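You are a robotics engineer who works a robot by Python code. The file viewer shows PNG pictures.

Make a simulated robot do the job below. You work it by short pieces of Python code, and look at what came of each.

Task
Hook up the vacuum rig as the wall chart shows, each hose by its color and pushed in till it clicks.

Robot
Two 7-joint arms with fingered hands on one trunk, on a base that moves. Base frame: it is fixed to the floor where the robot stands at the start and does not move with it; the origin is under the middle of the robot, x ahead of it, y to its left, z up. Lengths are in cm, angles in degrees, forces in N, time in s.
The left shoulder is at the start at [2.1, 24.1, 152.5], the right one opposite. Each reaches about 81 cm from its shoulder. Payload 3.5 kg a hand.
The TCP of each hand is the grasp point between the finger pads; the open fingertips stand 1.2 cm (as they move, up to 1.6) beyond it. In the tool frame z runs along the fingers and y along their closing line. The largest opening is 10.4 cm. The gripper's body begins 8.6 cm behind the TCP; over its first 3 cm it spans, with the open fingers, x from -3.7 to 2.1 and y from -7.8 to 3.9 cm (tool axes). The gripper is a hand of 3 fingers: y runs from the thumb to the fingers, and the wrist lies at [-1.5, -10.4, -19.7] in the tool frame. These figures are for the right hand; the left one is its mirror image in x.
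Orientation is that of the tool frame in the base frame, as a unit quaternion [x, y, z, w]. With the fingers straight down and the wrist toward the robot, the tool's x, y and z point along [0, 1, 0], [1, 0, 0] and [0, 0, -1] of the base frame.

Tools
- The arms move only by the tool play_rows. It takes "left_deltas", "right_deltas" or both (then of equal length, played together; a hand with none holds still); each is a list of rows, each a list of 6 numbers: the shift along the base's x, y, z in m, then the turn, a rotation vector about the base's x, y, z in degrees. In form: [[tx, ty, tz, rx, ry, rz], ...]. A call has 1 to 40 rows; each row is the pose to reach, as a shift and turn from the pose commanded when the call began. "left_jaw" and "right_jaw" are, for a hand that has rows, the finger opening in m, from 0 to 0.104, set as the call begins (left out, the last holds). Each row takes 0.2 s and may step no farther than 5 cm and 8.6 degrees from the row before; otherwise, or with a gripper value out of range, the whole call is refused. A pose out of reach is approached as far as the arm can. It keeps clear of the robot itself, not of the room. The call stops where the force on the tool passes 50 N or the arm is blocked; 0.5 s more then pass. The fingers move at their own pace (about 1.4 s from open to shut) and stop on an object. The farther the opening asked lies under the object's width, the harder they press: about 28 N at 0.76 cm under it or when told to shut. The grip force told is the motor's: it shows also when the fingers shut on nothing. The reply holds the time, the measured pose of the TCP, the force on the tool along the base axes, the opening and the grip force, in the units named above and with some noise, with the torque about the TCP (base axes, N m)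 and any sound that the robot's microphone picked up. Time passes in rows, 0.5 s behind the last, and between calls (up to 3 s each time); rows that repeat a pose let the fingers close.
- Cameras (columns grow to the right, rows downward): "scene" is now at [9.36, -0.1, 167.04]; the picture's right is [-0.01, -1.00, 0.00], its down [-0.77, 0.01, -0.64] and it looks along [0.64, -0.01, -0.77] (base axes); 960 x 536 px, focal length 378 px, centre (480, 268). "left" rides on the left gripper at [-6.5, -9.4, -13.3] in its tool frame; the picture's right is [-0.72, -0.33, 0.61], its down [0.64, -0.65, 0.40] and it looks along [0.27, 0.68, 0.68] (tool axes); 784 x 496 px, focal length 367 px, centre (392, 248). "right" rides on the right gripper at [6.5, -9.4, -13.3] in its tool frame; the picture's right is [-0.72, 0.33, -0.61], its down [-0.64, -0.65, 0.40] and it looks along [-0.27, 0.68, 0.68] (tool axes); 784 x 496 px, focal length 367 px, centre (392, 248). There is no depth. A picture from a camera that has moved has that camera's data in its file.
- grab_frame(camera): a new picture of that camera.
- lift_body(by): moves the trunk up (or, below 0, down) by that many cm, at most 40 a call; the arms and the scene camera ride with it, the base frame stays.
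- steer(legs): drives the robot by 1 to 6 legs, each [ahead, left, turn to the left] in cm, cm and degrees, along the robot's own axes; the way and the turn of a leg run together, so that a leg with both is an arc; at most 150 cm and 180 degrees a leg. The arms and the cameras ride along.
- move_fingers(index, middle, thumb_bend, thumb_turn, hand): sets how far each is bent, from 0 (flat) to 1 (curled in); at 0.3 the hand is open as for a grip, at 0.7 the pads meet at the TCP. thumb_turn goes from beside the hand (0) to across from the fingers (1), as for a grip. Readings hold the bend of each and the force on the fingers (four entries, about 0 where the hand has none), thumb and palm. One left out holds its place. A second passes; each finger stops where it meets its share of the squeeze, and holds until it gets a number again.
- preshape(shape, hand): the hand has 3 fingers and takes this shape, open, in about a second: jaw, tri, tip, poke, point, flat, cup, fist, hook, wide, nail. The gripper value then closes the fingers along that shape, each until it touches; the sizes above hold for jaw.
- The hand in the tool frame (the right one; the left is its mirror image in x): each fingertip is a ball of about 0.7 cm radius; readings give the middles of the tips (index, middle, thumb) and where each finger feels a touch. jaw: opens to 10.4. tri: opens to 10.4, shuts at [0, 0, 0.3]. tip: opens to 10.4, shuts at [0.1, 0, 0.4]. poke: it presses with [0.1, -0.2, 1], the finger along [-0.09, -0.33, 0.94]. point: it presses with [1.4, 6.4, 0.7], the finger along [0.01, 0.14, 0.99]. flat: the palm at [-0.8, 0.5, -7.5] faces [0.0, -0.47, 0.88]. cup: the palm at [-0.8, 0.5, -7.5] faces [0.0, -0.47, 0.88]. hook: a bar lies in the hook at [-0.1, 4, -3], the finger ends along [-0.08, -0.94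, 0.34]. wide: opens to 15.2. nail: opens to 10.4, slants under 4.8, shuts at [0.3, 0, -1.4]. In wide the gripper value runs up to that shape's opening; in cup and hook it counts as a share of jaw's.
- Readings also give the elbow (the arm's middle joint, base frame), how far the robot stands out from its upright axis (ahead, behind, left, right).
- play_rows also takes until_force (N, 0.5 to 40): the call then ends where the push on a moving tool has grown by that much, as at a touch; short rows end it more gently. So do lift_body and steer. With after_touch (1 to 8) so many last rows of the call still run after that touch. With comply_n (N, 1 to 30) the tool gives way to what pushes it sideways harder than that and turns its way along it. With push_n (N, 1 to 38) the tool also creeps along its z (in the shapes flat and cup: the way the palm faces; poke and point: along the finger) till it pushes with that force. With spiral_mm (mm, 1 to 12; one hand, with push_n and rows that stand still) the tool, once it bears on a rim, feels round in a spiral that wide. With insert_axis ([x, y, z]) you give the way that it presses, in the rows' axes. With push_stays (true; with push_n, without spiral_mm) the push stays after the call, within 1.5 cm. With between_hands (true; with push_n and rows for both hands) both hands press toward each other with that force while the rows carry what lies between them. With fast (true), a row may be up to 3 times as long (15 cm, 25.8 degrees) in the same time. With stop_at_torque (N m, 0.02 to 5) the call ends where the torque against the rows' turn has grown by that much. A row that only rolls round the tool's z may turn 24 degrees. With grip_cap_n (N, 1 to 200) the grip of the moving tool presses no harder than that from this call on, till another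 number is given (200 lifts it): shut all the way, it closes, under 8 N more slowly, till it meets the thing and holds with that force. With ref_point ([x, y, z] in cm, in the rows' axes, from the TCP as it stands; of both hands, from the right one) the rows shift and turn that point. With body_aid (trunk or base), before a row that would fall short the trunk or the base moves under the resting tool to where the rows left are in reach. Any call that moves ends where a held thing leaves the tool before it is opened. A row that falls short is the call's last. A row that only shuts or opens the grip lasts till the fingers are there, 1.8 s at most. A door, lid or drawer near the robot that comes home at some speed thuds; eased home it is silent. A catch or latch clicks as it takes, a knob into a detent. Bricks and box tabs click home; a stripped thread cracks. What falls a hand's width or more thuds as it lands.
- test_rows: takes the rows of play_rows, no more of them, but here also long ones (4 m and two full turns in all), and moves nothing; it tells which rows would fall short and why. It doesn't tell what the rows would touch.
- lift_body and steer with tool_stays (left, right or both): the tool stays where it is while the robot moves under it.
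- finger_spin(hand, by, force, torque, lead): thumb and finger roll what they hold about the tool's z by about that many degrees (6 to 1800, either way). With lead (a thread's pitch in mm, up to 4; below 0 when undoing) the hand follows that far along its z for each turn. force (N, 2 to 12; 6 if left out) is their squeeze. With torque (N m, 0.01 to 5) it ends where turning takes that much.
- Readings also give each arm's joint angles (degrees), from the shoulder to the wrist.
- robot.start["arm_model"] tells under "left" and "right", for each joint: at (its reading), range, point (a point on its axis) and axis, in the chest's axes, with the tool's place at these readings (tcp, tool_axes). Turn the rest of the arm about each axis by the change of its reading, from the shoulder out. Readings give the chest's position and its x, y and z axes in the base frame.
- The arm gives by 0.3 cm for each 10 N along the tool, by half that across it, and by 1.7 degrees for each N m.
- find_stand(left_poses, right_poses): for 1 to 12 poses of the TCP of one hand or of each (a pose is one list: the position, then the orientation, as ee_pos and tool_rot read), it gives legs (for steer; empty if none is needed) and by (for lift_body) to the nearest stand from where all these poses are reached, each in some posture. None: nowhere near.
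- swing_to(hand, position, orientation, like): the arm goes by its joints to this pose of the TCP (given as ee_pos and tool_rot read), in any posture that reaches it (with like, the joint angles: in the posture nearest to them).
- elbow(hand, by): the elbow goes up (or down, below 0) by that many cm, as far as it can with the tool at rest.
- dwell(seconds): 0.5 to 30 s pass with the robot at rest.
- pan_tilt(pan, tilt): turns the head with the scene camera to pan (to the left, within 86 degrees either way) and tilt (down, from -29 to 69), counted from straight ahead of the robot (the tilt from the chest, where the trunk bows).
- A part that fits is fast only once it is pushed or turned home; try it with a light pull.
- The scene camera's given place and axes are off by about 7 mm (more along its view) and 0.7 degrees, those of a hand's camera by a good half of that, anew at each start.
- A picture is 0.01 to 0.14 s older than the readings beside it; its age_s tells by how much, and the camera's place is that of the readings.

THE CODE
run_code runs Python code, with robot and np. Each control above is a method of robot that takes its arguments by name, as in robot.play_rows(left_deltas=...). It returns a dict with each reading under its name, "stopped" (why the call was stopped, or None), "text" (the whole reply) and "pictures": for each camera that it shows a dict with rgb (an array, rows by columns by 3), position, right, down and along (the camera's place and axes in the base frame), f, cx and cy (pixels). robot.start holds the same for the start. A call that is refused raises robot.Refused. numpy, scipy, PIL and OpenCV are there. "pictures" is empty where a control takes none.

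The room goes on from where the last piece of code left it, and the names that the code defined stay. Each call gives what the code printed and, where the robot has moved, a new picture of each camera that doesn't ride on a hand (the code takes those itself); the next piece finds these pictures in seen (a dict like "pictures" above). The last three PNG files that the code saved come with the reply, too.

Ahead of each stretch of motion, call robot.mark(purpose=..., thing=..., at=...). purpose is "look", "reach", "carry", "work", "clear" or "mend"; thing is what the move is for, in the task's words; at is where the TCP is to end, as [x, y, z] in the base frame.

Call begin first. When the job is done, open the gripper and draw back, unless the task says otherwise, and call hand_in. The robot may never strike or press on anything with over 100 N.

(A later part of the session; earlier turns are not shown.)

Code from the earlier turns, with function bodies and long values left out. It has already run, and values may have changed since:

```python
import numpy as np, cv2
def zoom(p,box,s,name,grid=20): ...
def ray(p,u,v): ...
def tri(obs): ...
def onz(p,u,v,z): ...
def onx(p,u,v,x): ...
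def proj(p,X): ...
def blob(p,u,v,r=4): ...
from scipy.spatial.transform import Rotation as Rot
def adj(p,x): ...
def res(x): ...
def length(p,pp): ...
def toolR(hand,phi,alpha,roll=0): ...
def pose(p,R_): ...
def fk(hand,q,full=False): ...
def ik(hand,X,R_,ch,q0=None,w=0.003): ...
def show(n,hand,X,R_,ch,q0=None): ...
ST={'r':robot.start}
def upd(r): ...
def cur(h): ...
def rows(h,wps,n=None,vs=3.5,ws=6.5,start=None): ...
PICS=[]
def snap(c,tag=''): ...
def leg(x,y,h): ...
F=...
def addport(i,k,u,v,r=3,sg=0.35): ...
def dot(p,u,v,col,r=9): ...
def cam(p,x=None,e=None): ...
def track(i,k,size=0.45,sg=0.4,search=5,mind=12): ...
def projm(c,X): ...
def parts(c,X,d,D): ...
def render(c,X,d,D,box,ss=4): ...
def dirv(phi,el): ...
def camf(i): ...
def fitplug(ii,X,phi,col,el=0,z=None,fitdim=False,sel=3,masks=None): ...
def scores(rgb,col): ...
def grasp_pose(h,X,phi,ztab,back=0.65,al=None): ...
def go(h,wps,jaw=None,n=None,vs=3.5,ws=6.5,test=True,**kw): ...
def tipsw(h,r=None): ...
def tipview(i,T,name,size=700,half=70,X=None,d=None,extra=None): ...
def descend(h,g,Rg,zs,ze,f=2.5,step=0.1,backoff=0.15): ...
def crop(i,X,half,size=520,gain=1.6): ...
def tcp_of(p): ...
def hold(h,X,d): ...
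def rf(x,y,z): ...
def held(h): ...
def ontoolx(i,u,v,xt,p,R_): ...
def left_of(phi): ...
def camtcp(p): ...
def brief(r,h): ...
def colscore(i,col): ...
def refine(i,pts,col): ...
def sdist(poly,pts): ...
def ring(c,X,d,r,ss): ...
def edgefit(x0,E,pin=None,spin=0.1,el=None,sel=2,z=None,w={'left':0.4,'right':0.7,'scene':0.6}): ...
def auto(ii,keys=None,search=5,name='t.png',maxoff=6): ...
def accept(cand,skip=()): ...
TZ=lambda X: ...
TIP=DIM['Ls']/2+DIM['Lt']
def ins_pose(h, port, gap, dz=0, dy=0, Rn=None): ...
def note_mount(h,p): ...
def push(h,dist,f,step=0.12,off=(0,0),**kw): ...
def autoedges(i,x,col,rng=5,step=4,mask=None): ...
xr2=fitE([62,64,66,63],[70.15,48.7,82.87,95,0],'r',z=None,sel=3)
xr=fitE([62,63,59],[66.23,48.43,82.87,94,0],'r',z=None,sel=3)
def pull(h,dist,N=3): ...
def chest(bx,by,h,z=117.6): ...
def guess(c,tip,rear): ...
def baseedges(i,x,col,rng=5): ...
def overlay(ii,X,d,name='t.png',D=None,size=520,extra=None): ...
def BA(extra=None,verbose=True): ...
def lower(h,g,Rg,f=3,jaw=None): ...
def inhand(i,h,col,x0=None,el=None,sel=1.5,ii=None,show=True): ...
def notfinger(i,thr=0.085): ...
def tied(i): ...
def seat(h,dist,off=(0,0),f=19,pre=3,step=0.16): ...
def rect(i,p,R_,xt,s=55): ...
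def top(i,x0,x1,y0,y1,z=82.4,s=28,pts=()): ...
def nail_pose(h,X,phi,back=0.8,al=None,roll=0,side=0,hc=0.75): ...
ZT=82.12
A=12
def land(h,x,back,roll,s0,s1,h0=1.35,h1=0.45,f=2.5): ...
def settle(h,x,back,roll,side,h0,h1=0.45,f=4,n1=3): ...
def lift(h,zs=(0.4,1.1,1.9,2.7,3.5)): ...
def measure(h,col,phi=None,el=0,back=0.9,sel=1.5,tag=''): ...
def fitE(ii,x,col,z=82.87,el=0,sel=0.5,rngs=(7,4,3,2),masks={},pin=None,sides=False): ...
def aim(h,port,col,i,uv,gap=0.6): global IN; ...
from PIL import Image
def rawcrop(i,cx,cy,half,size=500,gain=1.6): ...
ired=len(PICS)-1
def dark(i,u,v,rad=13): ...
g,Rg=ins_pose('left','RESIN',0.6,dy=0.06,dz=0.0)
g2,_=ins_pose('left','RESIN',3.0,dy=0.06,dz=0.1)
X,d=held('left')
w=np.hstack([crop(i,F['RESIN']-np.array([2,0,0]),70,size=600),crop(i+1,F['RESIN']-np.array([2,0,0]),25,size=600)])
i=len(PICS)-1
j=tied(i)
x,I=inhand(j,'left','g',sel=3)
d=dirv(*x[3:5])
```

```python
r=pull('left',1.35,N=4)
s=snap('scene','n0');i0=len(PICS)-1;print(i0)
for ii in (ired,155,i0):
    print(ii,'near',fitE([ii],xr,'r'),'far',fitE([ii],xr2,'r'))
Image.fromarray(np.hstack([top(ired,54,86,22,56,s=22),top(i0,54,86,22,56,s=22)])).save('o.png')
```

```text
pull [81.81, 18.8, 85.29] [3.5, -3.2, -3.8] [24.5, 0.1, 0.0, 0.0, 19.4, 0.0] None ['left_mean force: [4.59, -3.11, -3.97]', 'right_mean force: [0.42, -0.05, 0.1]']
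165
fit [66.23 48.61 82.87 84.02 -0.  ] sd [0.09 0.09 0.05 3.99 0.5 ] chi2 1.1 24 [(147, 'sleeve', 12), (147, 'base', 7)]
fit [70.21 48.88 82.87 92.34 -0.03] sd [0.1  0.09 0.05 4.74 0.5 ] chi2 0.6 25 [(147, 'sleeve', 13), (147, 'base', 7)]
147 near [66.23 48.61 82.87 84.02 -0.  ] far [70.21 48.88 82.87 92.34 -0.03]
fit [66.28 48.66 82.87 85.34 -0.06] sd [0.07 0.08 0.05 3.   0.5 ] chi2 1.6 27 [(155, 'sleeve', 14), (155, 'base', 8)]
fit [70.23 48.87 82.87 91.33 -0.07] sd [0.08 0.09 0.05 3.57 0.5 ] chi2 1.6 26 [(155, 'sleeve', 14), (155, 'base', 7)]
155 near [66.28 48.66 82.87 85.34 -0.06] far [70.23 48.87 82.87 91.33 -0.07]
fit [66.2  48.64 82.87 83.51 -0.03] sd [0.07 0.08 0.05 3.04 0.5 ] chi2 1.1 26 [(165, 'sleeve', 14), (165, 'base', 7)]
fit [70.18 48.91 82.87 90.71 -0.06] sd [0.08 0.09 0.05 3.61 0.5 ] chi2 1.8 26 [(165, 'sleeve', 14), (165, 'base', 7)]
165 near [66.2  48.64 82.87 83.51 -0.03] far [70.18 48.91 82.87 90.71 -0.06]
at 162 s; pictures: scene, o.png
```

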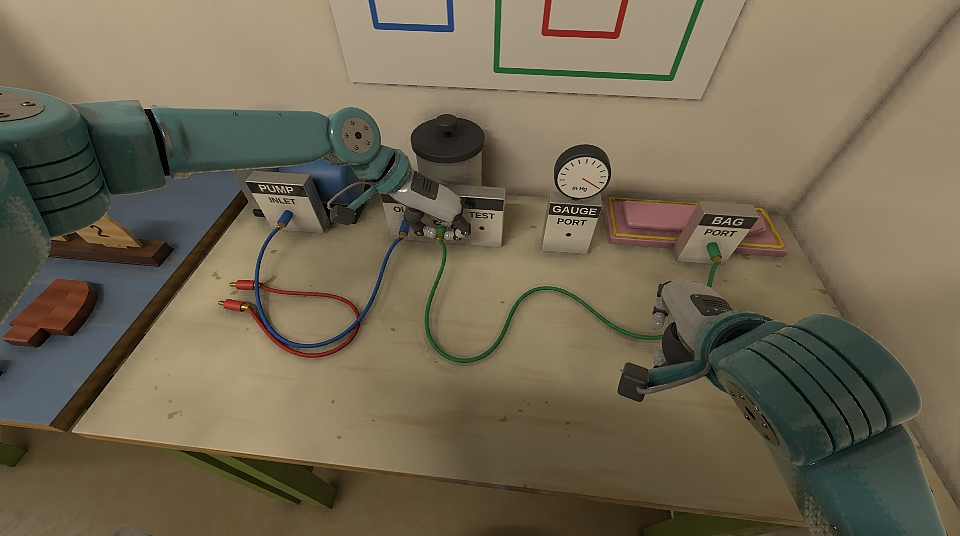

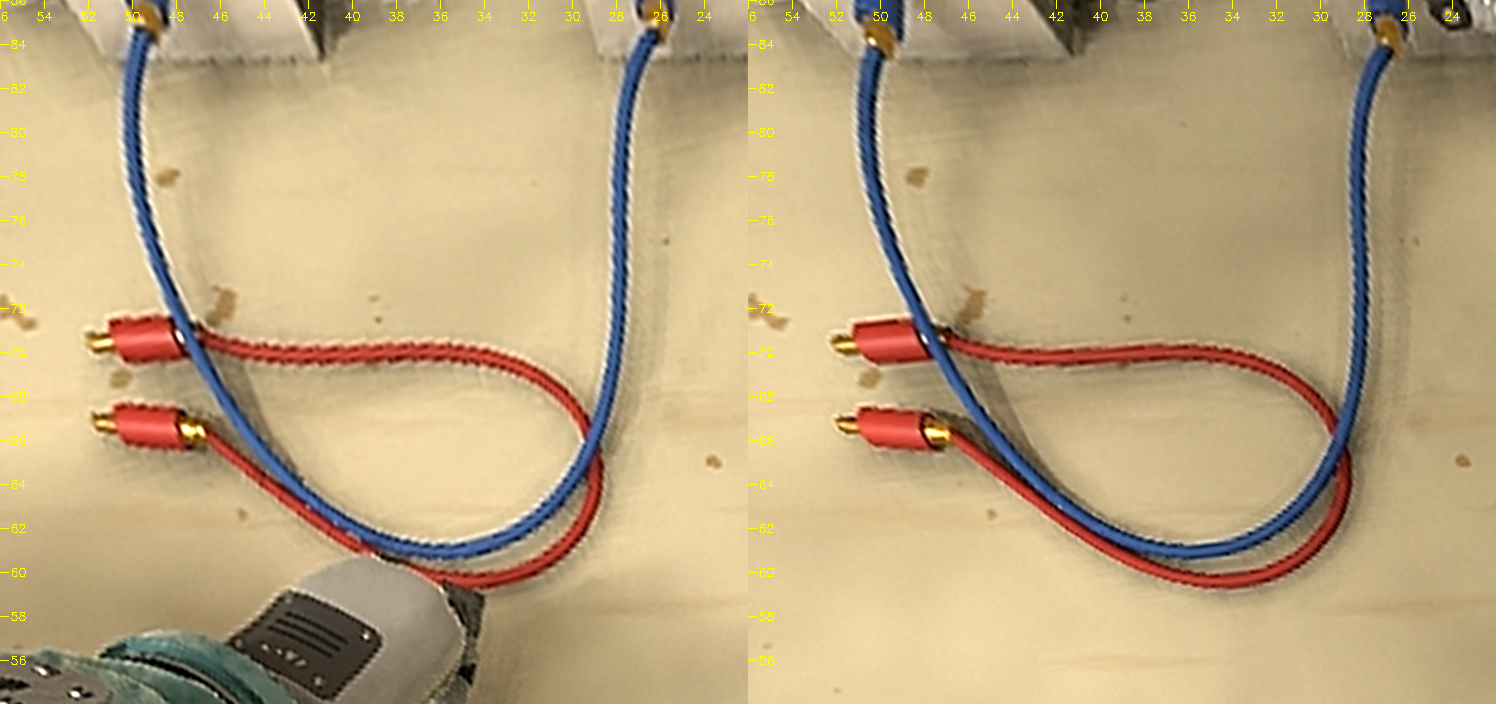

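```python
q0=np.array(ST['r']['left_joint angles'])
xn=np.array([66.15,48.55,82.87,86,0]);xf=np.array([70.12,48.85,82.87,92,0])
def P_(X,phi,**k): return nail_pose('left',X,phi,back=0.85,**k)
keys=[('near',*P_(xn[:3],86)),('stage',*P_((59,49,82.87),92)),('far',*P_(xf[:3],92)),
 ('w1',np.array((60,44,90.)),toolR('left',60,A)),('w2',np.array((55,30,97.)),toolR('left',15,A)),('w3',np.array((56,15,104.)),toolR('left',0,A)),('w4',np.array((58,2,104.)),toolR('left',0,A)),
 ('GAUGE',*ins_pose('left','GAUGE',-2.1)),('pick2',*P_((57,29,82.87),95)),('pick2h',*P_((57,29,82.87),95,hc=4)),('TEST',*ins_pose('left','TEST',-2.1))]
for st in [(17.6,-1,0),(16,0,-5),(19.5,-3,5),(15,2,-8)]:
    ch=chest(*st);print(st);q=q0
    for nm,X,R_ in keys: show(nm,'left',X,R_,ch,q0)
```

```text
(17.6, -1, 0)
near         [ 78.  81. -98. 100.  45. -34.  38.] err 0.01 elbow [ 32.  52. 114.] wrist [ 56.  46. 101.]
stage        [  93.   92. -117.  114.   32.  -38.   53.] err 0.01 elbow [ 26.  53. 116.] wrist [ 49.  46. 101.]
far          [ 76.  74. -93.  92.  46. -39.  41.] err 0.01 elbow [ 35.  51. 113.] wrist [ 60.  46. 101.]
w1           [  96.   98. -103.  117.   78.  -37.  -11.] err 0.01 elbow [ 23.  53. 117.] wrist [ 50.  47. 110.]
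w2           [102.  94. -95. 130. 107. -54. -49.] err 0.00 elbow [ 25.  53. 117.] wrist [ 50.  39. 117.]
w3           [119.  66. -98. 131. 110. -54. -31.] err 0.00 elbow [ 39.  49. 122.] wrist [ 53.  25. 124.]
w4           [ 122.   38. -103.  123.  100.  -43.   -9.] err 0.00 elbow [ 49.  39. 127.] wrist [ 55.  12. 124.]
GAUGE        [ 87.  -5. -98.  20. 127. -54. -81.] err 0.03 elbow [ 54.  17. 111.] wrist [ 80.   8. 105.]
pick2        [ 64.  68. -92. 136.  17. -81.  81.] err 0.01 elbow [ 36.  50. 109.] wrist [ 47.  25. 101.]
pick2h       [ 71.  70. -93. 140.  22. -84.  80.] err 0.01 elbow [ 37.  50. 111.] wrist [ 47.  25. 104.]
TEST         [ 89.  20. -97.  43. 127. -54. -85.] err 0.01 elbow [ 54.  31. 112.] wrist [ 80.  23. 105.]
(16, 0, -5)
near         [  83.   86. -105.  101.   43.  -33.   43.] err 0.01 elbow [ 32.  53. 115.] wrist [ 56.  46. 101.]
stage        [ 110.  100. -133.  115.   32.  -40.   50.] err 0.01 elbow [ 26.  54. 115.] wrist [ 49.  46. 101.]
far          [ 78.  79. -97.  93.  45. -38.  45.] err 0.01 elbow [ 36.  52. 114.] wrist [ 60.  46. 101.]
w1           [  96.  104. -103.  118.   77.  -37.  -11.] err 0.01 elbow [ 23.  54. 117.] wrist [ 50.  47. 110.]
w2           [100. 100. -93. 131. 107. -54. -49.] err 0.00 elbow [ 26.  54. 117.] wrist [ 50.  39. 117.]
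w3           [118.  71. -97. 132. 108. -56. -29.] err 0.00 elbow [ 40.  50. 121.] wrist [ 53.  25. 124.]
w4           [ 121.   43. -103.  124.   98.  -45.   -7.] err 0.00 elbow [ 49.  40. 126.] wrist [ 55.  12. 124.]
GAUGE        [ 88.   2. -98.  27. 126. -51. -78.] err 0.01 elbow [ 55.  19. 111.] wrist [ 80.   8. 105.]
pick2        [ 66.  72. -95. 136.  17. -81.  85.] err 0.01 elbow [ 38.  50. 110.] wrist [ 47.  25. 101.]
pick2h       [ 73.  74. -96. 140.  22. -83.  84.] err 0.01 elbow [ 38.  51. 112.] wrist [ 47.  25. 104.]
TEST         [ 89.  26. -98.  46. 127. -53. -84.] err 0.00 elbow [ 54.  31. 112.] wrist [ 80.  23. 105.]
(19.5, -3, 5)
near         [ 76.  77. -95.  97.  49. -34.  31.] err 0.01 elbow [ 31.  51. 113.] wrist [ 56.  46. 101.]
stage        [  85.   88. -108.  111.   35.  -36.   49.] err 0.01 elbow [ 25.  52. 116.] wrist [ 49.  46. 101.]
far          [ 76.  70. -91.  89.  49. -39.  35.] err 0.01 elbow [ 34.  50. 112.] wrist [ 60.  46. 101.]
w1           [  96.   94. -103.  114.   82.  -37.  -16.] err 0.01 elbow [ 23.  52. 117.] wrist [ 50.  47. 110.]
w2           [103.  90. -96. 128. 109. -55. -53.] err 0.00 elbow [ 25.  52. 117.] wrist [ 50.  39. 117.]
w3           [119.  64. -99. 131. 113. -54. -36.] err 0.00 elbow [ 38.  49. 122.] wrist [ 53.  25. 124.]
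w4           [ 123.   36. -104.  123.  103.  -42.  -13.] err 0.00 elbow [ 47.  39. 127.] wrist [ 55.  12. 124.]
GAUGE        [ 87.  -7. -98.  23. 126. -54. -81.] err 0.02 elbow [ 54.  17. 111.] wrist [ 80.   8. 105.]
pick2        [ 63.  66. -90. 135.  17. -79.  77.] err 0.01 elbow [ 34.  49. 109.] wrist [ 47.  25. 101.]
pick2h       [ 70.  68. -91. 139.  22. -81.  76.] err 0.01 elbow [ 34.  50. 111.] wrist [ 47.  25. 104.]
TEST         [ 88.  16. -97.  41. 127. -56. -87.] err 0.01 elbow [ 53.  30. 112.] wrist [ 80.  23. 105.]
(15, 2, -8)
near         [  86.   89. -109.  104.   39.  -34.   48.] err 0.01 elbow [ 33.  54. 116.] wrist [ 56.  46. 101.]
stage        [ 125.  107. -144.  117.   32.  -45.   45.] err 0.01 elbow [ 24.  55. 112.] wrist [ 49.  46. 101.]
far          [ 79.  82. -99.  96.  42. -39.  50.] err 0.01 elbow [ 36.  53. 114.] wrist [ 60.  46. 101.]
w1           [  98.  107. -105.  121.   73.  -38.   -6.] err 0.01 elbow [ 24.  55. 117.] wrist [ 50.  47. 110.]
w2           [ 99. 102. -92. 134. 104. -53. -44.] err 0.00 elbow [ 27.  55. 117.] wrist [ 50.  39. 117.]
w3           [118.  71. -97. 133. 106. -56. -25.] err 0.00 elbow [ 41.  51. 121.] wrist [ 53.  25. 124.]
w4           [ 121.   43. -102.  123.   96.  -46.   -4.] err 0.00 elbow [ 50.  40. 126.] wrist [ 55.  12. 124.]
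GAUGE        [ 88.   2. -98.  24. 127. -52. -78.] err 0.02 elbow [ 55.  19. 111.] wrist [ 80.   8. 105.]
pick2        [ 66.  71. -95. 137.  17. -84.  88.] err 0.01 elbow [ 40.  51. 110.] wrist [ 47.  25. 101.]
pick2h       [ 73.  73. -96. 141.  23. -86.  86.] err 0.01 elbow [ 40.  51. 112.] wrist [ 47.  25. 104.]
TEST         [ 89.  28. -98.  47. 127. -51. -82.] err 0.00 elbow [ 55.  32. 112.] wrist [ 80.  23. 105.]
at 162 s; pictures: none, as the robot has not moved
```

```python
S6=(17.6,-1,-2)
def via_stand(X,R_,S):
    c_,s_=np.cos(np.radians(S[2])),np.sin(np.radians(S[2]));d_=np.array(X[:2])-S[:2];bh=ST['r']['robot x, y, heading'][2]
    return rf(c_*d_[0]+s_*d_[1],-s_*d_[0]+c_*d_[1],X[2]),Rot.from_euler('z',bh-S[2],degrees=True)*R_
H=np.array((66,45,90.5));T,Rt=via_stand(H,toolR('left',82,A),S6);print(T)
p,R_=cur('left')
wps=[(p+[-1.4,0.0,2.8],R_),(np.array((75.5,25,91)),toolR('left',20,A)),(T,Rt)]
rr=[[0.002,-0.0005,-0.0005,0,0,0]]*3+rows('left',wps)
t=robot.test_rows(left_deltas=rr)['text'];print(len(rr),t[:300]);assert t.startswith('every')
robot.mark(purpose='clear',thing='green hose plug in TRAP RESIN',at=[float(v) for v in T])
r=upd(robot.play_rows(left_deltas=rr,left_jaw=0.024));brief(r,'left')
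assert r['stopped'] is None
robot.mark(purpose='reach',thing='near plug of the red hose',at=[float(v) for v in H])
r=upd(robot.steer(legs=[leg(*S6)]));brief(r,'left')
s=snap('scene','n1');a=snap('left','n1');print(len(PICS)-2)
Image.fromarray(a['rgb']).save('o.png')
```

```text
[73.84 48.68 90.5 ]
21 every row is in reach
left fingertips at the last pose, as now bent (base frame): [[74.5, 48.0, 91.8], [73.2, 48.4, 96.5], [72.1, 48.6, 92.1]]
t 166.6 stopped None
   left ee_pos [73.51, 48.7, 90.57]
   left tool_rot [0.785, 0.61, 0.083, -0.064]
   left ft_force [0.1, -0.4, -0.4]
   left moment [0.01, 0.0, -0.04]
   left grip_width 2.46
   left grasp_force 0.0
   left finger forces [0.0, 0.0, 0.0, 0.1, 0.1, 0.1]
   left fingertips [[-0.22, 1.98, -1.34], [0.89, -0.39, -4.72], [-0.26, -2.08, -1.57]]
   left joint angles [111.5, 91.1, -116.2, 113.1, 57.5, -46.8, 25.7]
   left elbow [37.8, 60.39, 116.65]
   robot x, y, heading: [20.83, 8.08, -8.1]
   chest position: [26.0, 7.16, 117.46]
t 168.2 stopped None
   left ee_pos [65.53, 45.24, 90.52]
   left tool_rot [0.752, 0.651, 0.079, -0.068]
   left ft_force [0.4, 0.5, -0.4]
   left moment [-0.01, 0.01, 0.03]
   left grip_width 2.46
   left grasp_force 0.1
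   left finger forces [0.1, 0.0, 0.0, 0.0, 0.0, 0.0]
   left fingertips [[-0.22, 1.98, -1.34], [0.89, -0.39, -4.72], [-0.26, -2.08, -1.57]]
   left joint angles [111.5, 91.1, -116.3, 113.1, 57.4, -46.8, 25.7]
   left elbow [28.98, 52.72, 116.71]
   robot x, y, heading: [17.48, -1.26, -1.9]
   chest position: [23.04, -1.29, 117.57]
166
at 168 s; pictures: scene, o.png
```

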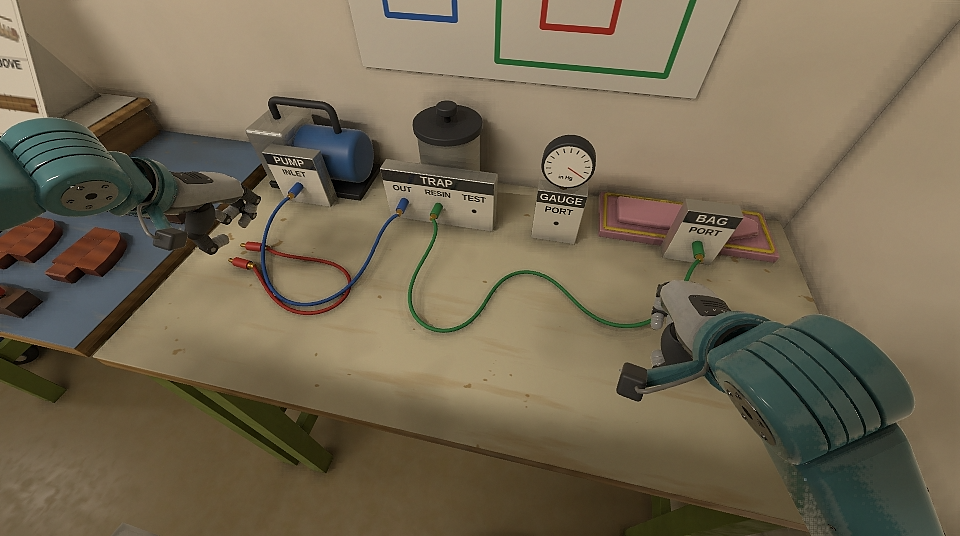

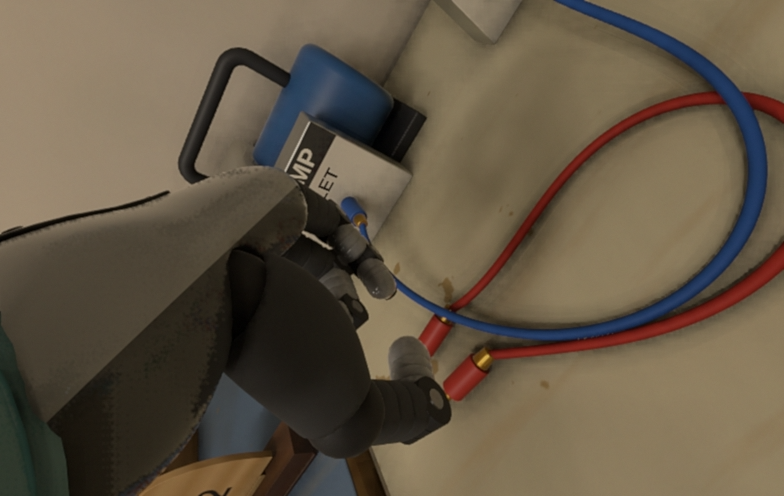

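```python
j=tied(167)
xn=fitE([j],xn,'r',masks={j:notfinger(j)},sides=True);xf_=fitE([j],xf,'r',masks={j:notfinger(j)},sides=True)
w1=overlay([j],xn[:3],dirv(xn[3],0),'o.png',size=600)
def bluemask(i):
    w=cv2.GaussianBlur(PICS[i]['rgb'].astype(np.float32),(0,0),0.6);return np.clip((w[...,2]-w[...,0])/(w.sum(2)+25),0,1)
from scipy.ndimage import map_coordinates
def hose_at(x,ii,yr,zr=(82.3,87),mf=bluemask):
    ys,zs=np.meshgrid(np.arange(*yr,0.05),np.arange(*zr,0.05),indexing='ij');W=np.column_stack([np.full(ys.size,x),ys.ravel(),zs.ravel()]);sc=np.ones(len(W))
    for i in ii:
        uv=projm(camf(i),W);sc*=map_coordinates(mf(i),[uv[:,1],uv[:,0]],order=1)
    m=sc>0.5*sc.max();return (W[m]*sc[m,None]).sum(0)/sc[m].sum()
for x_ in (63,65,67,68,69,70,71,72,73,74,75): print(hose_at(x_,[j,165,166],(40,51)).round(2))
for x_ in (76,77,78): print(hose_at(x_,[142,165,166],(44,51)).round(2))
Image.fromarray(rawcrop(167,450,330,80,size=800)).save('p.png')
```

```text
camera minus tied (tool) [-0.21  0.06 -0.13] [ 0.02 -0.05 -0.  ]
fit [65.95 48.56 82.85 84.43 -0.34] sd [0.03 0.03 0.05 0.95 0.47] chi2 6.2 47 [(168, 'sleeve', 35), (168, 'base', 7)]
fit [69.86 48.78 82.87 94.37  0.01] sd [0.04 0.04 0.05 1.35 0.5 ] chi2 1.5 34 [(168, 'sleeve', 22), (168, 'base', 7)]
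[63.   41.56 82.64]
[65.   43.7  82.73]
[67.   45.23 82.9 ]
[68.   45.85 83.03]
[69.   46.38 83.21]
[70.   46.74 83.71]
[71.   47.15 83.84]
[72.   47.43 84.18]
[73.   47.58 84.58]
[74.   48.01 84.34]
[75.   48.69 83.57]
[76.   48.94 83.94]
[77.   46.78 86.74]
[78.   47.09 86.34]
at 168 s; pictures: o.png, p.png
```

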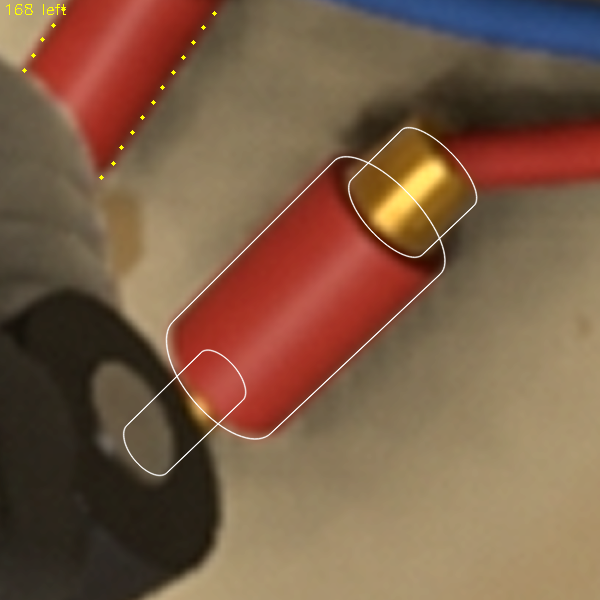

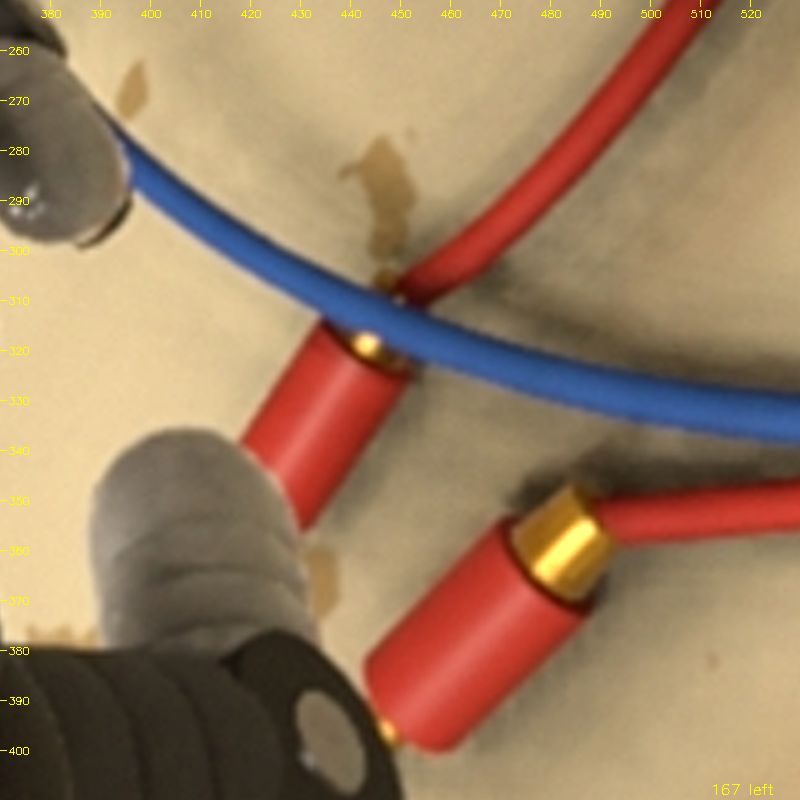

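```python
xn=np.array([66.02,48.58,82.87,84.5,0]);xf=np.array([69.95,48.8,82.87,93.8,0])
g,Rg=nail_pose('left',xn[:3],xn[3],back=0.75,side=0.3,hc=3.3)
robot.mark(purpose='reach',thing='near plug of the red hose',at=[float(v) for v in g-[0,0,2.6]])
r=go('left',[(g,Rg)],vs=2.0)
a=snap('left','n2');j=tied(len(PICS)-1)
xn=fitE([j],xn,'r',masks={j:notfinger(j)},sides=True);xf_=fitE([j],xf,'r',masks={j:notfinger(j)},sides=True)
overlay([j],xn[:3],dirv(xn[3],0),'o.png',size=700)
print(tipsw('left'),g-cur('left')[0])
```

```text
t 169.8 stopped None
   left ee_pos [65.75, 48.5, 84.21]
   left tool_rot [0.738, 0.667, 0.076, -0.071]
   left ft_force [-1.5, 0.6, 0.4]
   left moment [0.0, -0.03, -0.01]
   left grip_width 2.46
   left grasp_force 0.2
   left finger forces [0.1, 0.0, 0.0, 0.0, 0.0, 0.1]
   left fingertips [[-0.22, 1.98, -1.34], [0.89, -0.39, -4.72], [-0.26, -2.08, -1.57]]
   left joint angles [103.3, 87.4, -120.6, 103.6, 51.0, -34.3, 32.0]
   left elbow [30.46, 52.58, 116.05]
   robot x, y, heading: [17.47, -1.3, -1.9]
   chest position: [23.0, -1.4, 117.59]
camera minus tied (tool) [-0.28  0.03  0.03] [ 0.01 -0.02 -0.  ]
fit [66.01 48.67 82.88 85.36  0.04] sd [0.04 0.03 0.05 0.99 0.5 ] chi2 4.5 36 [(170, 'sleeve', 24), (170, 'base', 7)]
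fit [69.95 48.83 82.86 93.   -0.13] sd [0.05 0.04 0.05 1.22 0.47] chi2 4.3 39 [(170, 'sleeve', 27), (170, 'base', 7)]
[[67.67 47.81 85.47]
 [65.37 48.43 89.01]
 [63.63 48.13 85.7 ]] [ 0.   -0.08 -0.12]
at 170 s; pictures: scene, o.png
```

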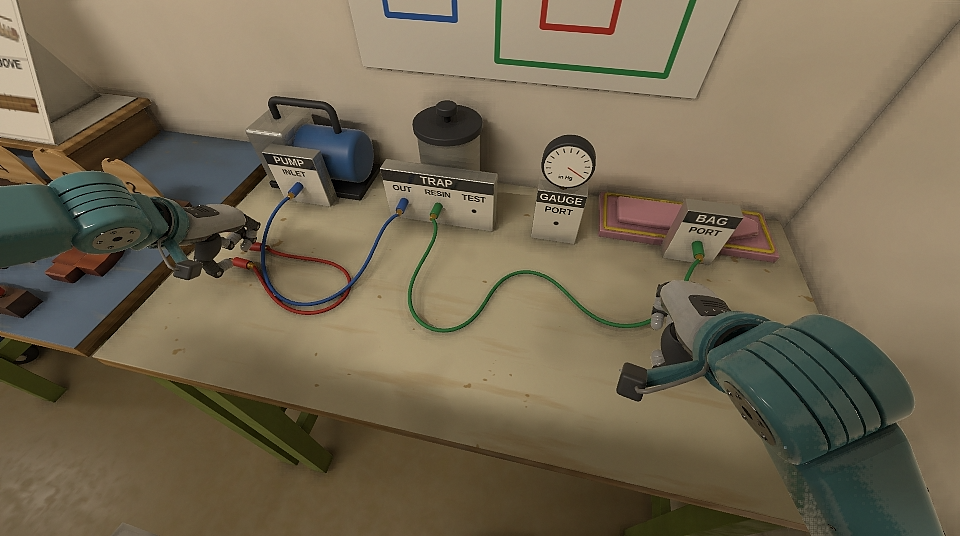

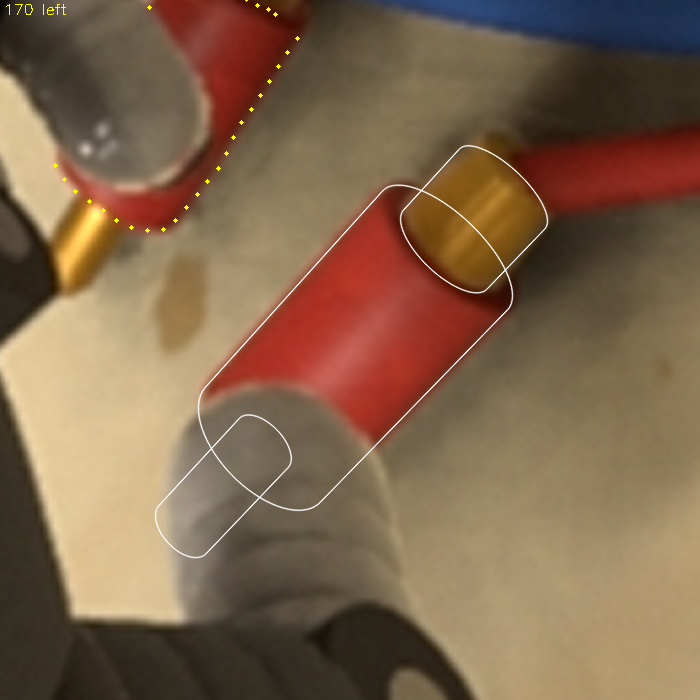

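```python
xn[2]=82.87;xn[3]=84.8;xn[4]=0
r=land('left',xn,0.8,0,0.33,0.45)
a=snap('left','n3');j=tied(len(PICS)-1)
x=fitE([j],xn,'r',masks={j:notfinger(j)},sides=True)
Image.fromarray(rawcrop(j,385,300,90,size=800,gain=2.0)).save('o.png')
T=tipsw('left');m=(T[0]+T[2])/2;v=x[:3]-m;print('behind',v@dirv(x[3],0),'side',v@dirv(x[3]+90,0),'h',m[2]-ZT)
```

```text
t 173.1 stopped stopped in row 13 (left hand): the force on the tool changed by as much as was asked; the commanded pose now lies on the row's line, as far along as the tool got
   left ee_pos [65.49, 48.46, 81.33]
   left tool_rot [0.731, 0.674, 0.079, -0.07]
   left ft_force [-0.6, -0.3, 0.8]
   left moment [-0.03, 0.0, -0.02]
   left grip_width 2.46
   left grasp_force 0.0
   left finger forces [1.0, 0.1, 0.0, 0.0, 0.0, 0.0]
   left fingertips [[-0.18, 1.9, -1.39], [0.89, -0.39, -4.72], [-0.26, -2.08, -1.57]]
   left touch [[-0.59, 1.45, -0.64], None, None]
   left joint angles [98.7, 85.0, -121.8, 101.8, 42.4, -30.6, 42.2]
   left elbow [31.98, 52.21, 115.83]
   robot x, y, heading: [17.47, -1.3, -1.9]
   chest position: [23.0, -1.41, 117.59]
   stopped in row 13 (left hand): the force on the tool changed by as much as was asked; the commanded pose now lies on the row's line, as far along as the tool got
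tip heights [0.54 0.68]
camera minus tied (tool) [-0.32  0.18 -0.1 ] [ 0.06 -0.09  0.02]
fit [65.64 48.57 82.87 83.39 -0.18] sd [0.05 0.04 0.05 0.78 0.48] chi2 15.7 34 [(172, 'sleeve', 22), (172, 'base', 7)]
behind 0.6499163861694147 side -0.21054963796680273 h 0.6104625426844734
at 173 s; pictures: scene, o.png
```

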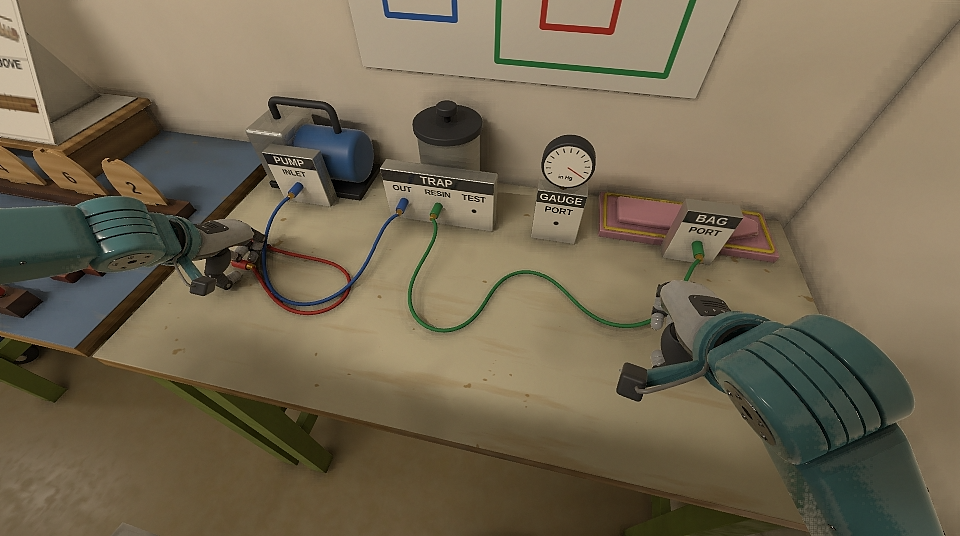

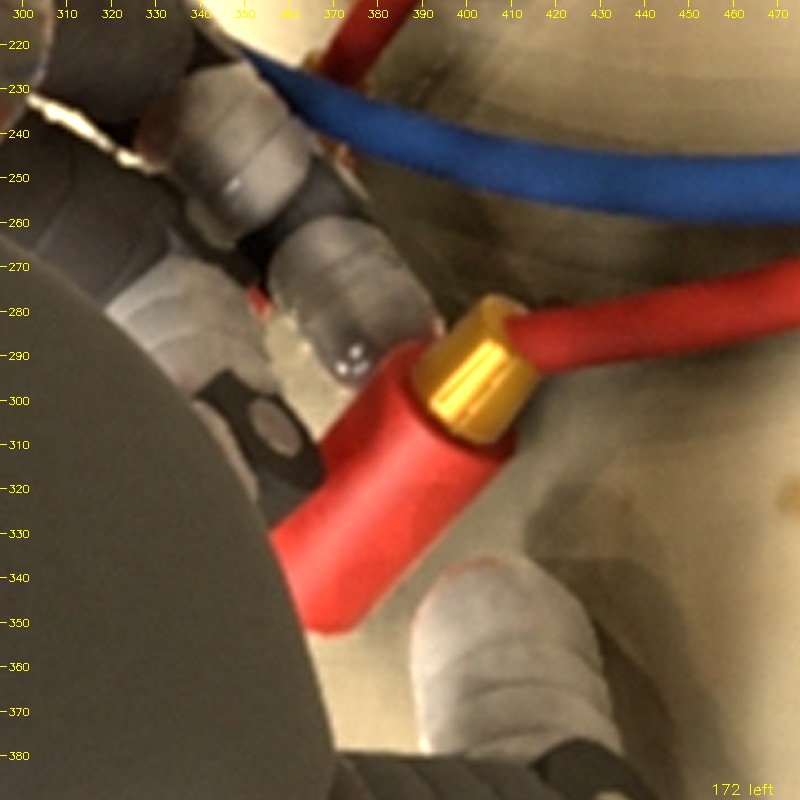

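```python
r=upd(robot.play_rows(left_deltas=[[0,0,0,0,0,0]]*4,left_jaw=0.0,grip_cap_n=5,push_n=2,insert_axis=[0,0,-1]));brief(r,'left')
assert r['left_grip_width']>0.8 and r['left_touch'][2] is not None
p,R_=cur('left');Rt=toolR('left',89,A);T=p+[-7.3,1.2,0.12]
robot.mark(purpose='carry',thing='near plug of the red hose, aside to free the far plug',at=[float(v) for v in T])
r=go('left',[(p+[-0.3,0,0.9],R_),(p+[-3.6,0.6,1.5],toolR('left',87,A)),(T+[0.3,0,0.8],Rt),(T,Rt)],vs=1.6,until_force=4)
a=snap('left','n4');Image.fromarray(a['rgb']).save('o.png')
```

```text
t 174.8 stopped None
   left ee_pos [65.5, 48.51, 81.38]
   left tool_rot [0.731, 0.674, 0.079, -0.07]
   left ft_force [-0.5, -0.8, 2.7]
   left moment [-0.02, 0.01, -0.01]
   left grip_width 1.03
   left grasp_force 3.4
   left finger forces [6.9, 0.0, 0.0, 0.1, 4.8, 0.1]
   left fingertips [[-0.33, 1.27, -1.31], [0.94, -0.43, -5.36], [-0.29, -1.51, -1.48]]
   left touch [[-0.44, 0.69, -1.25], None, [-0.33, -0.9, -1.36]]
   left joint angles [98.7, 85.0, -121.8, 101.7, 42.7, -30.6, 41.9]
   left elbow [31.81, 52.22, 115.58]
   robot x, y, heading: [17.47, -1.3, -1.9]
   chest position: [22.98, -1.42, 117.59]
t 178.6 stopped None
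   left ee_pos [58.35, 49.55, 81.59]
   left tool_rot [0.71, 0.696, 0.077, -0.074]
   left ft_force [0.2, 1.0, 2.2]
   left moment [-0.02, 0.0, 0.01]
   left grip_width 0.93
   left grasp_force 2.6
   left finger forces [6.6, 0.0, 0.0, 0.0, 4.7, 0.0]
   left fingertips [[-0.33, 1.27, -1.31], [0.91, -0.27, -5.42], [-0.29, -1.51, -1.48]]
   left touch [[-0.4, 0.71, -1.07], None, [-0.25, -0.89, -1.37]]
   left joint angles [97.3, 98.4, -121.7, 113.3, 35.0, -33.4, 44.8]
   left elbow [24.65, 52.65, 115.82]
   robot x, y, heading: [17.47, -1.29, -1.9]
   chest position: [23.0, -1.41, 117.59]
at 179 s; pictures: scene, o.png
```

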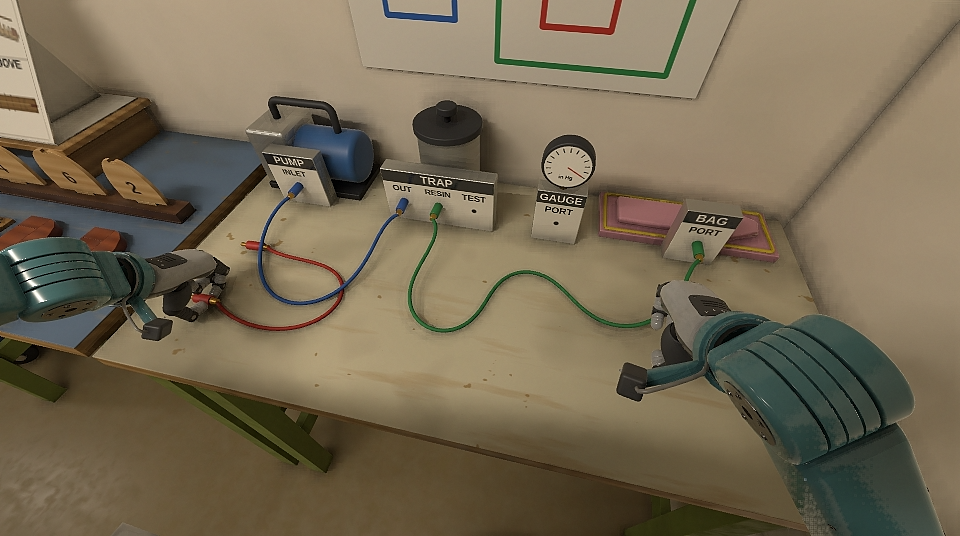

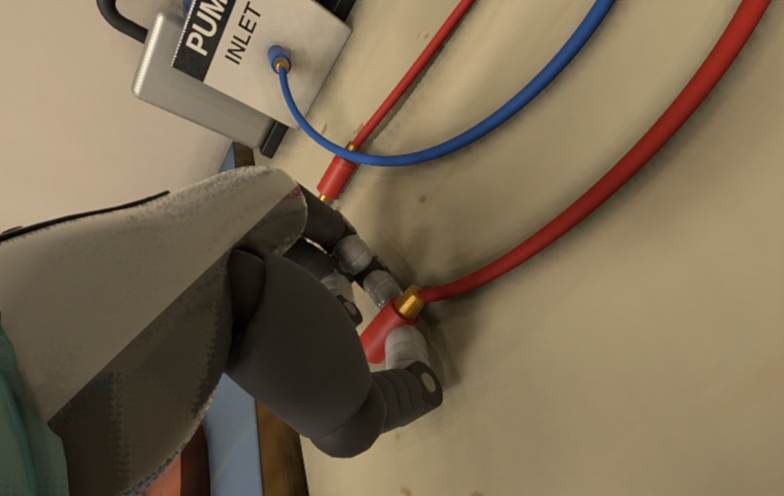

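```python
i=len(PICS)-1;j=tied(i);s=snap('scene','n4');k=len(PICS)-1
xf=fitE([j],xf,'r');print(fitE([k],xf,'r'))
for x_ in (67,68,69,70,71,72,73,74,75,76,77,78): print(hose_at(x_,[j,k],(43,50)).round(2))
overlay([j],xf[:3],dirv(xf[3],0),'o.png',size=700)
```

```text
camera minus tied (tool) [-0.16 -0.1  -0.06] [-0.12  0.02 -0.13]
fit [70.09 48.65 82.86 90.66 -0.03] sd [0.1  0.05 0.05 1.96 0.48] chi2 4.2 47 [(174, 'sleeve', 35), (174, 'base', 7)]
fit [70.33 49.09 82.87 84.41 -0.12] sd [0.09 0.1  0.05 3.56 0.5 ] chi2 4.8 24 [(175, 'sleeve', 11), (175, 'base', 8)]
[70.33 49.09 82.87 84.41 -0.12]
[67.   45.73 83.11]
[68.   46.26 83.32]
[69.   46.71 83.5 ]
[70.   47.03 83.89]
[71.   47.3  84.22]
[72.   47.49 84.52]
[73.   47.55 84.95]
[74.   47.31 85.64]
[75.   47.21 85.95]
[76.   47.26 86.01]
[77.   47.3  86.02]
[78.   47.31 86.01]
at 179 s; pictures: o.png
```

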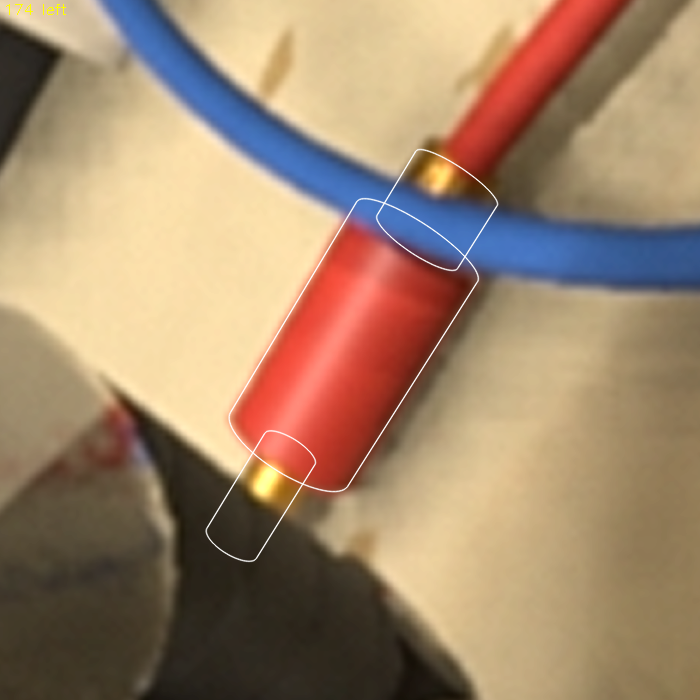

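```python
xf=np.array([70.08,48.75,82.87,91.5,0])
g,Rg=nail_pose('left',xf[:3],xf[3],back=-1.3,hc=3.0);p,R_=cur('left')
rr=[[0,0,0.001,0,0,0]]*3+rows('left',[(p+[0.2,0.2,2.4],R_),(p+[5,0.9,3.4],toolR('left',90,A)),(g,Rg)],vs=2.6)
t=robot.test_rows(left_deltas=rr)['text'];print(len(rr),t[:200]);assert t.startswith('every')
robot.mark(purpose='reach',thing='far plug of the red hose',at=[70.1,48.5,81.4])
r=upd(robot.play_rows(left_deltas=rr,left_jaw=0.026));brief(r,'left')
a=snap('left','n5');j=tied(len(PICS)-1)
xf=fitE([j],xf,'r',masks={j:notfinger(j)},sides=True)
overlay([j],xf[:3],dirv(xf[3],0),'o.png',size=700)
print(tipsw('left'),g-cur('left')[0])
```

```text
12 every row is in reach
left fingertips at the last pose, as now bent (base frame): [[71.2, 50.1, 84.9], [69.7, 50.4, 89.2], [68.5, 50.0, 85.1]]
t 181.4 stopped None
   left ee_pos [70.06, 50.77, 83.64]
   left tool_rot [0.695, 0.712, 0.07, -0.075]
   left ft_force [-0.2, -0.4, 0.6]
   left moment [-0.03, 0.01, -0.04]
   left grip_width 2.66
   left grasp_force 0.1
   left finger forces [0.0, 0.0, 0.1, 0.0, 0.0, 0.1]
   left fingertips [[-0.24, 1.97, -1.45], [0.94, -0.44, -4.8], [-0.21, -2.07, -1.47]]
   left joint angles [97.6, 78.8, -116.0, 91.2, 53.8, -34.0, 36.7]
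   left elbow [35.09, 51.39, 115.89]
   robot x, y, heading: [17.47, -1.3, -1.9]
   chest position: [22.87, -1.44, 117.82]
camera minus tied (tool) [-0.03 -0.15 -0.07] [ 0.05 -0.09 -0.01]
fit [70.24 48.75 82.87 91.21 -0.11] sd [0.04 0.03 0.05 0.9  0.49] chi2 5.3 38 [(177, 'sleeve', 28), (177, 'base', 5)]
[[72.05 50.29 85.  ]
 [69.64 50.7  88.53]
 [68.01 50.21 85.05]] [ 0.02 -0.15  0.15]
at 181 s; pictures: scene, o.png
```

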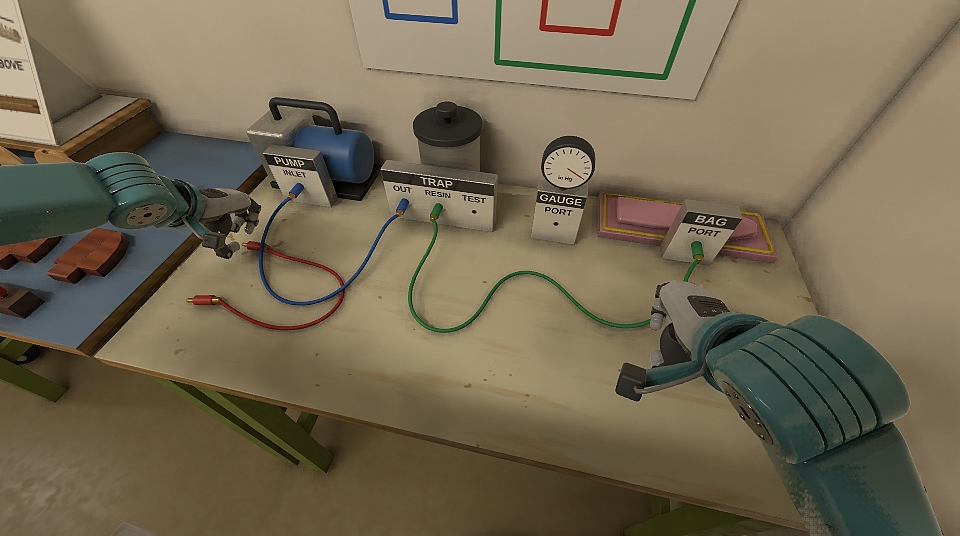

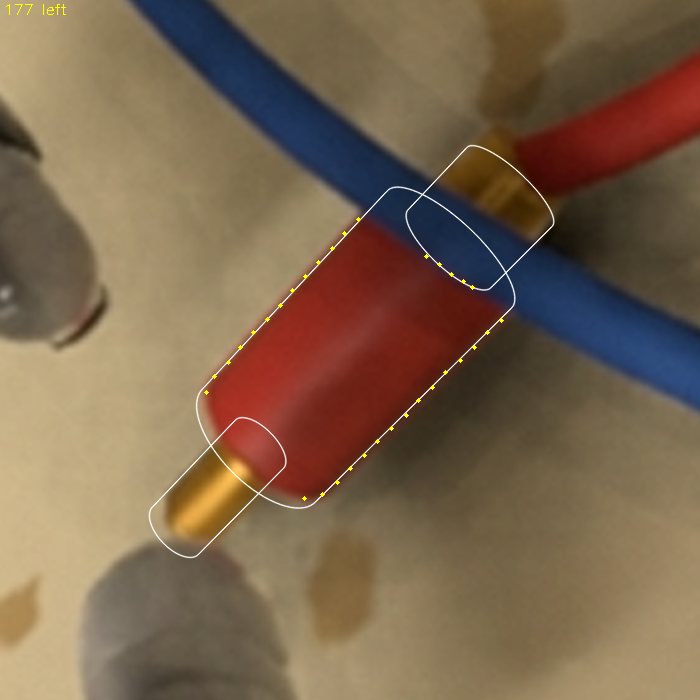

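```python
xf=np.array([70.17,48.66,82.87,91.3,0]);p0,R0=cur('left')
seq=[(-1.35,2.4),(-1.3,1.8),(-1.1,1.35),(-0.7,1.15),(-0.2,1.08),(0.3,1.05),(0.65,1.02),(0.82,0.95),(0.85,0.85),(0.85,0.75),(0.85,0.65),(0.85,0.55),(0.85,0.45),(0.85,0.37)]
rr=[]
for k,(b_,h_) in enumerate(seq):
    g,Rg=nail_pose('left',xf[:3],xf[3],back=b_,hc=h_);w=np.degrees((Rg*R0.inv()).as_rotvec())*min(1,(k+1)/2);rr.append([float(v) for v in(*((g-p0)/100),*w)])
r=upd(robot.play_rows(left_deltas=rr,until_force=2.5));brief(r,'left');print('tip heights',tipsw('left')[[0,2],2]-ZT)
a=snap('left','n6');j=tied(len(PICS)-1)
x=fitE([j],xf,'r',masks={j:notfinger(j)},sides=True)
overlay([j],x[:3],dirv(x[3],0),'p.png',size=700)
Image.fromarray(rawcrop(j,385,280,130,size=800,gain=1.8)).save('o.png')
T=tipsw('left');m=(T[0]+T[2])/2;v=x[:3]-m;print('behind',v@dirv(x[3],0),'side',v@dirv(x[3]+90,0),'h',m[2]-ZT)
```

```text
t 184.9 stopped stopped in row 14 (left hand): the force on the tool changed by as much as was asked; the commanded pose now lies on the row's line, as far along as the tool got
   left ee_pos [70.15, 48.37, 81.51]
   left tool_rot [0.695, 0.712, 0.071, -0.074]
   left ft_force [0.5, 0.2, 2.2]
   left moment [-0.04, -0.05, 0.01]
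   left grip_width 2.55
   left grasp_force 0.1
   left finger forces [1.5, 0.0, 0.1, 0.0, 0.0, 0.0]
   left fingertips [[-0.24, 1.97, -1.45], [0.94, -0.44, -4.8], [-0.21, -2.07, -1.47]]
   left touch [[-0.63, 1.62, -0.61], None, None]
   left joint angles [93.0, 75.8, -114.9, 92.5, 45.8, -34.2, 46.6]
   left elbow [36.36, 51.15, 115.53]
   robot x, y, heading: [17.47, -1.3, -1.9]
   chest position: [22.85, -1.45, 117.82]
   stopped in row 14 (left hand): the force on the tool changed by as much as was asked; the commanded pose now lies on the row's line, as far along as the tool got
tip heights [0.76 0.79]
camera minus tied (tool) [-0.16  0.09  0.04] [ 0.05 -0.15 -0.05]
fit [70.09 48.86 82.87 91.86 -0.07] sd [0.04 0.05 0.05 0.86 0.49] chi2 7.4 37 [(179, 'sleeve', 25), (179, 'base', 7)]
behind 1.0140250609981403 side -0.010707182922718281 h 0.7735004887624655
at 185 s; pictures: scene, p.png, o.png
```

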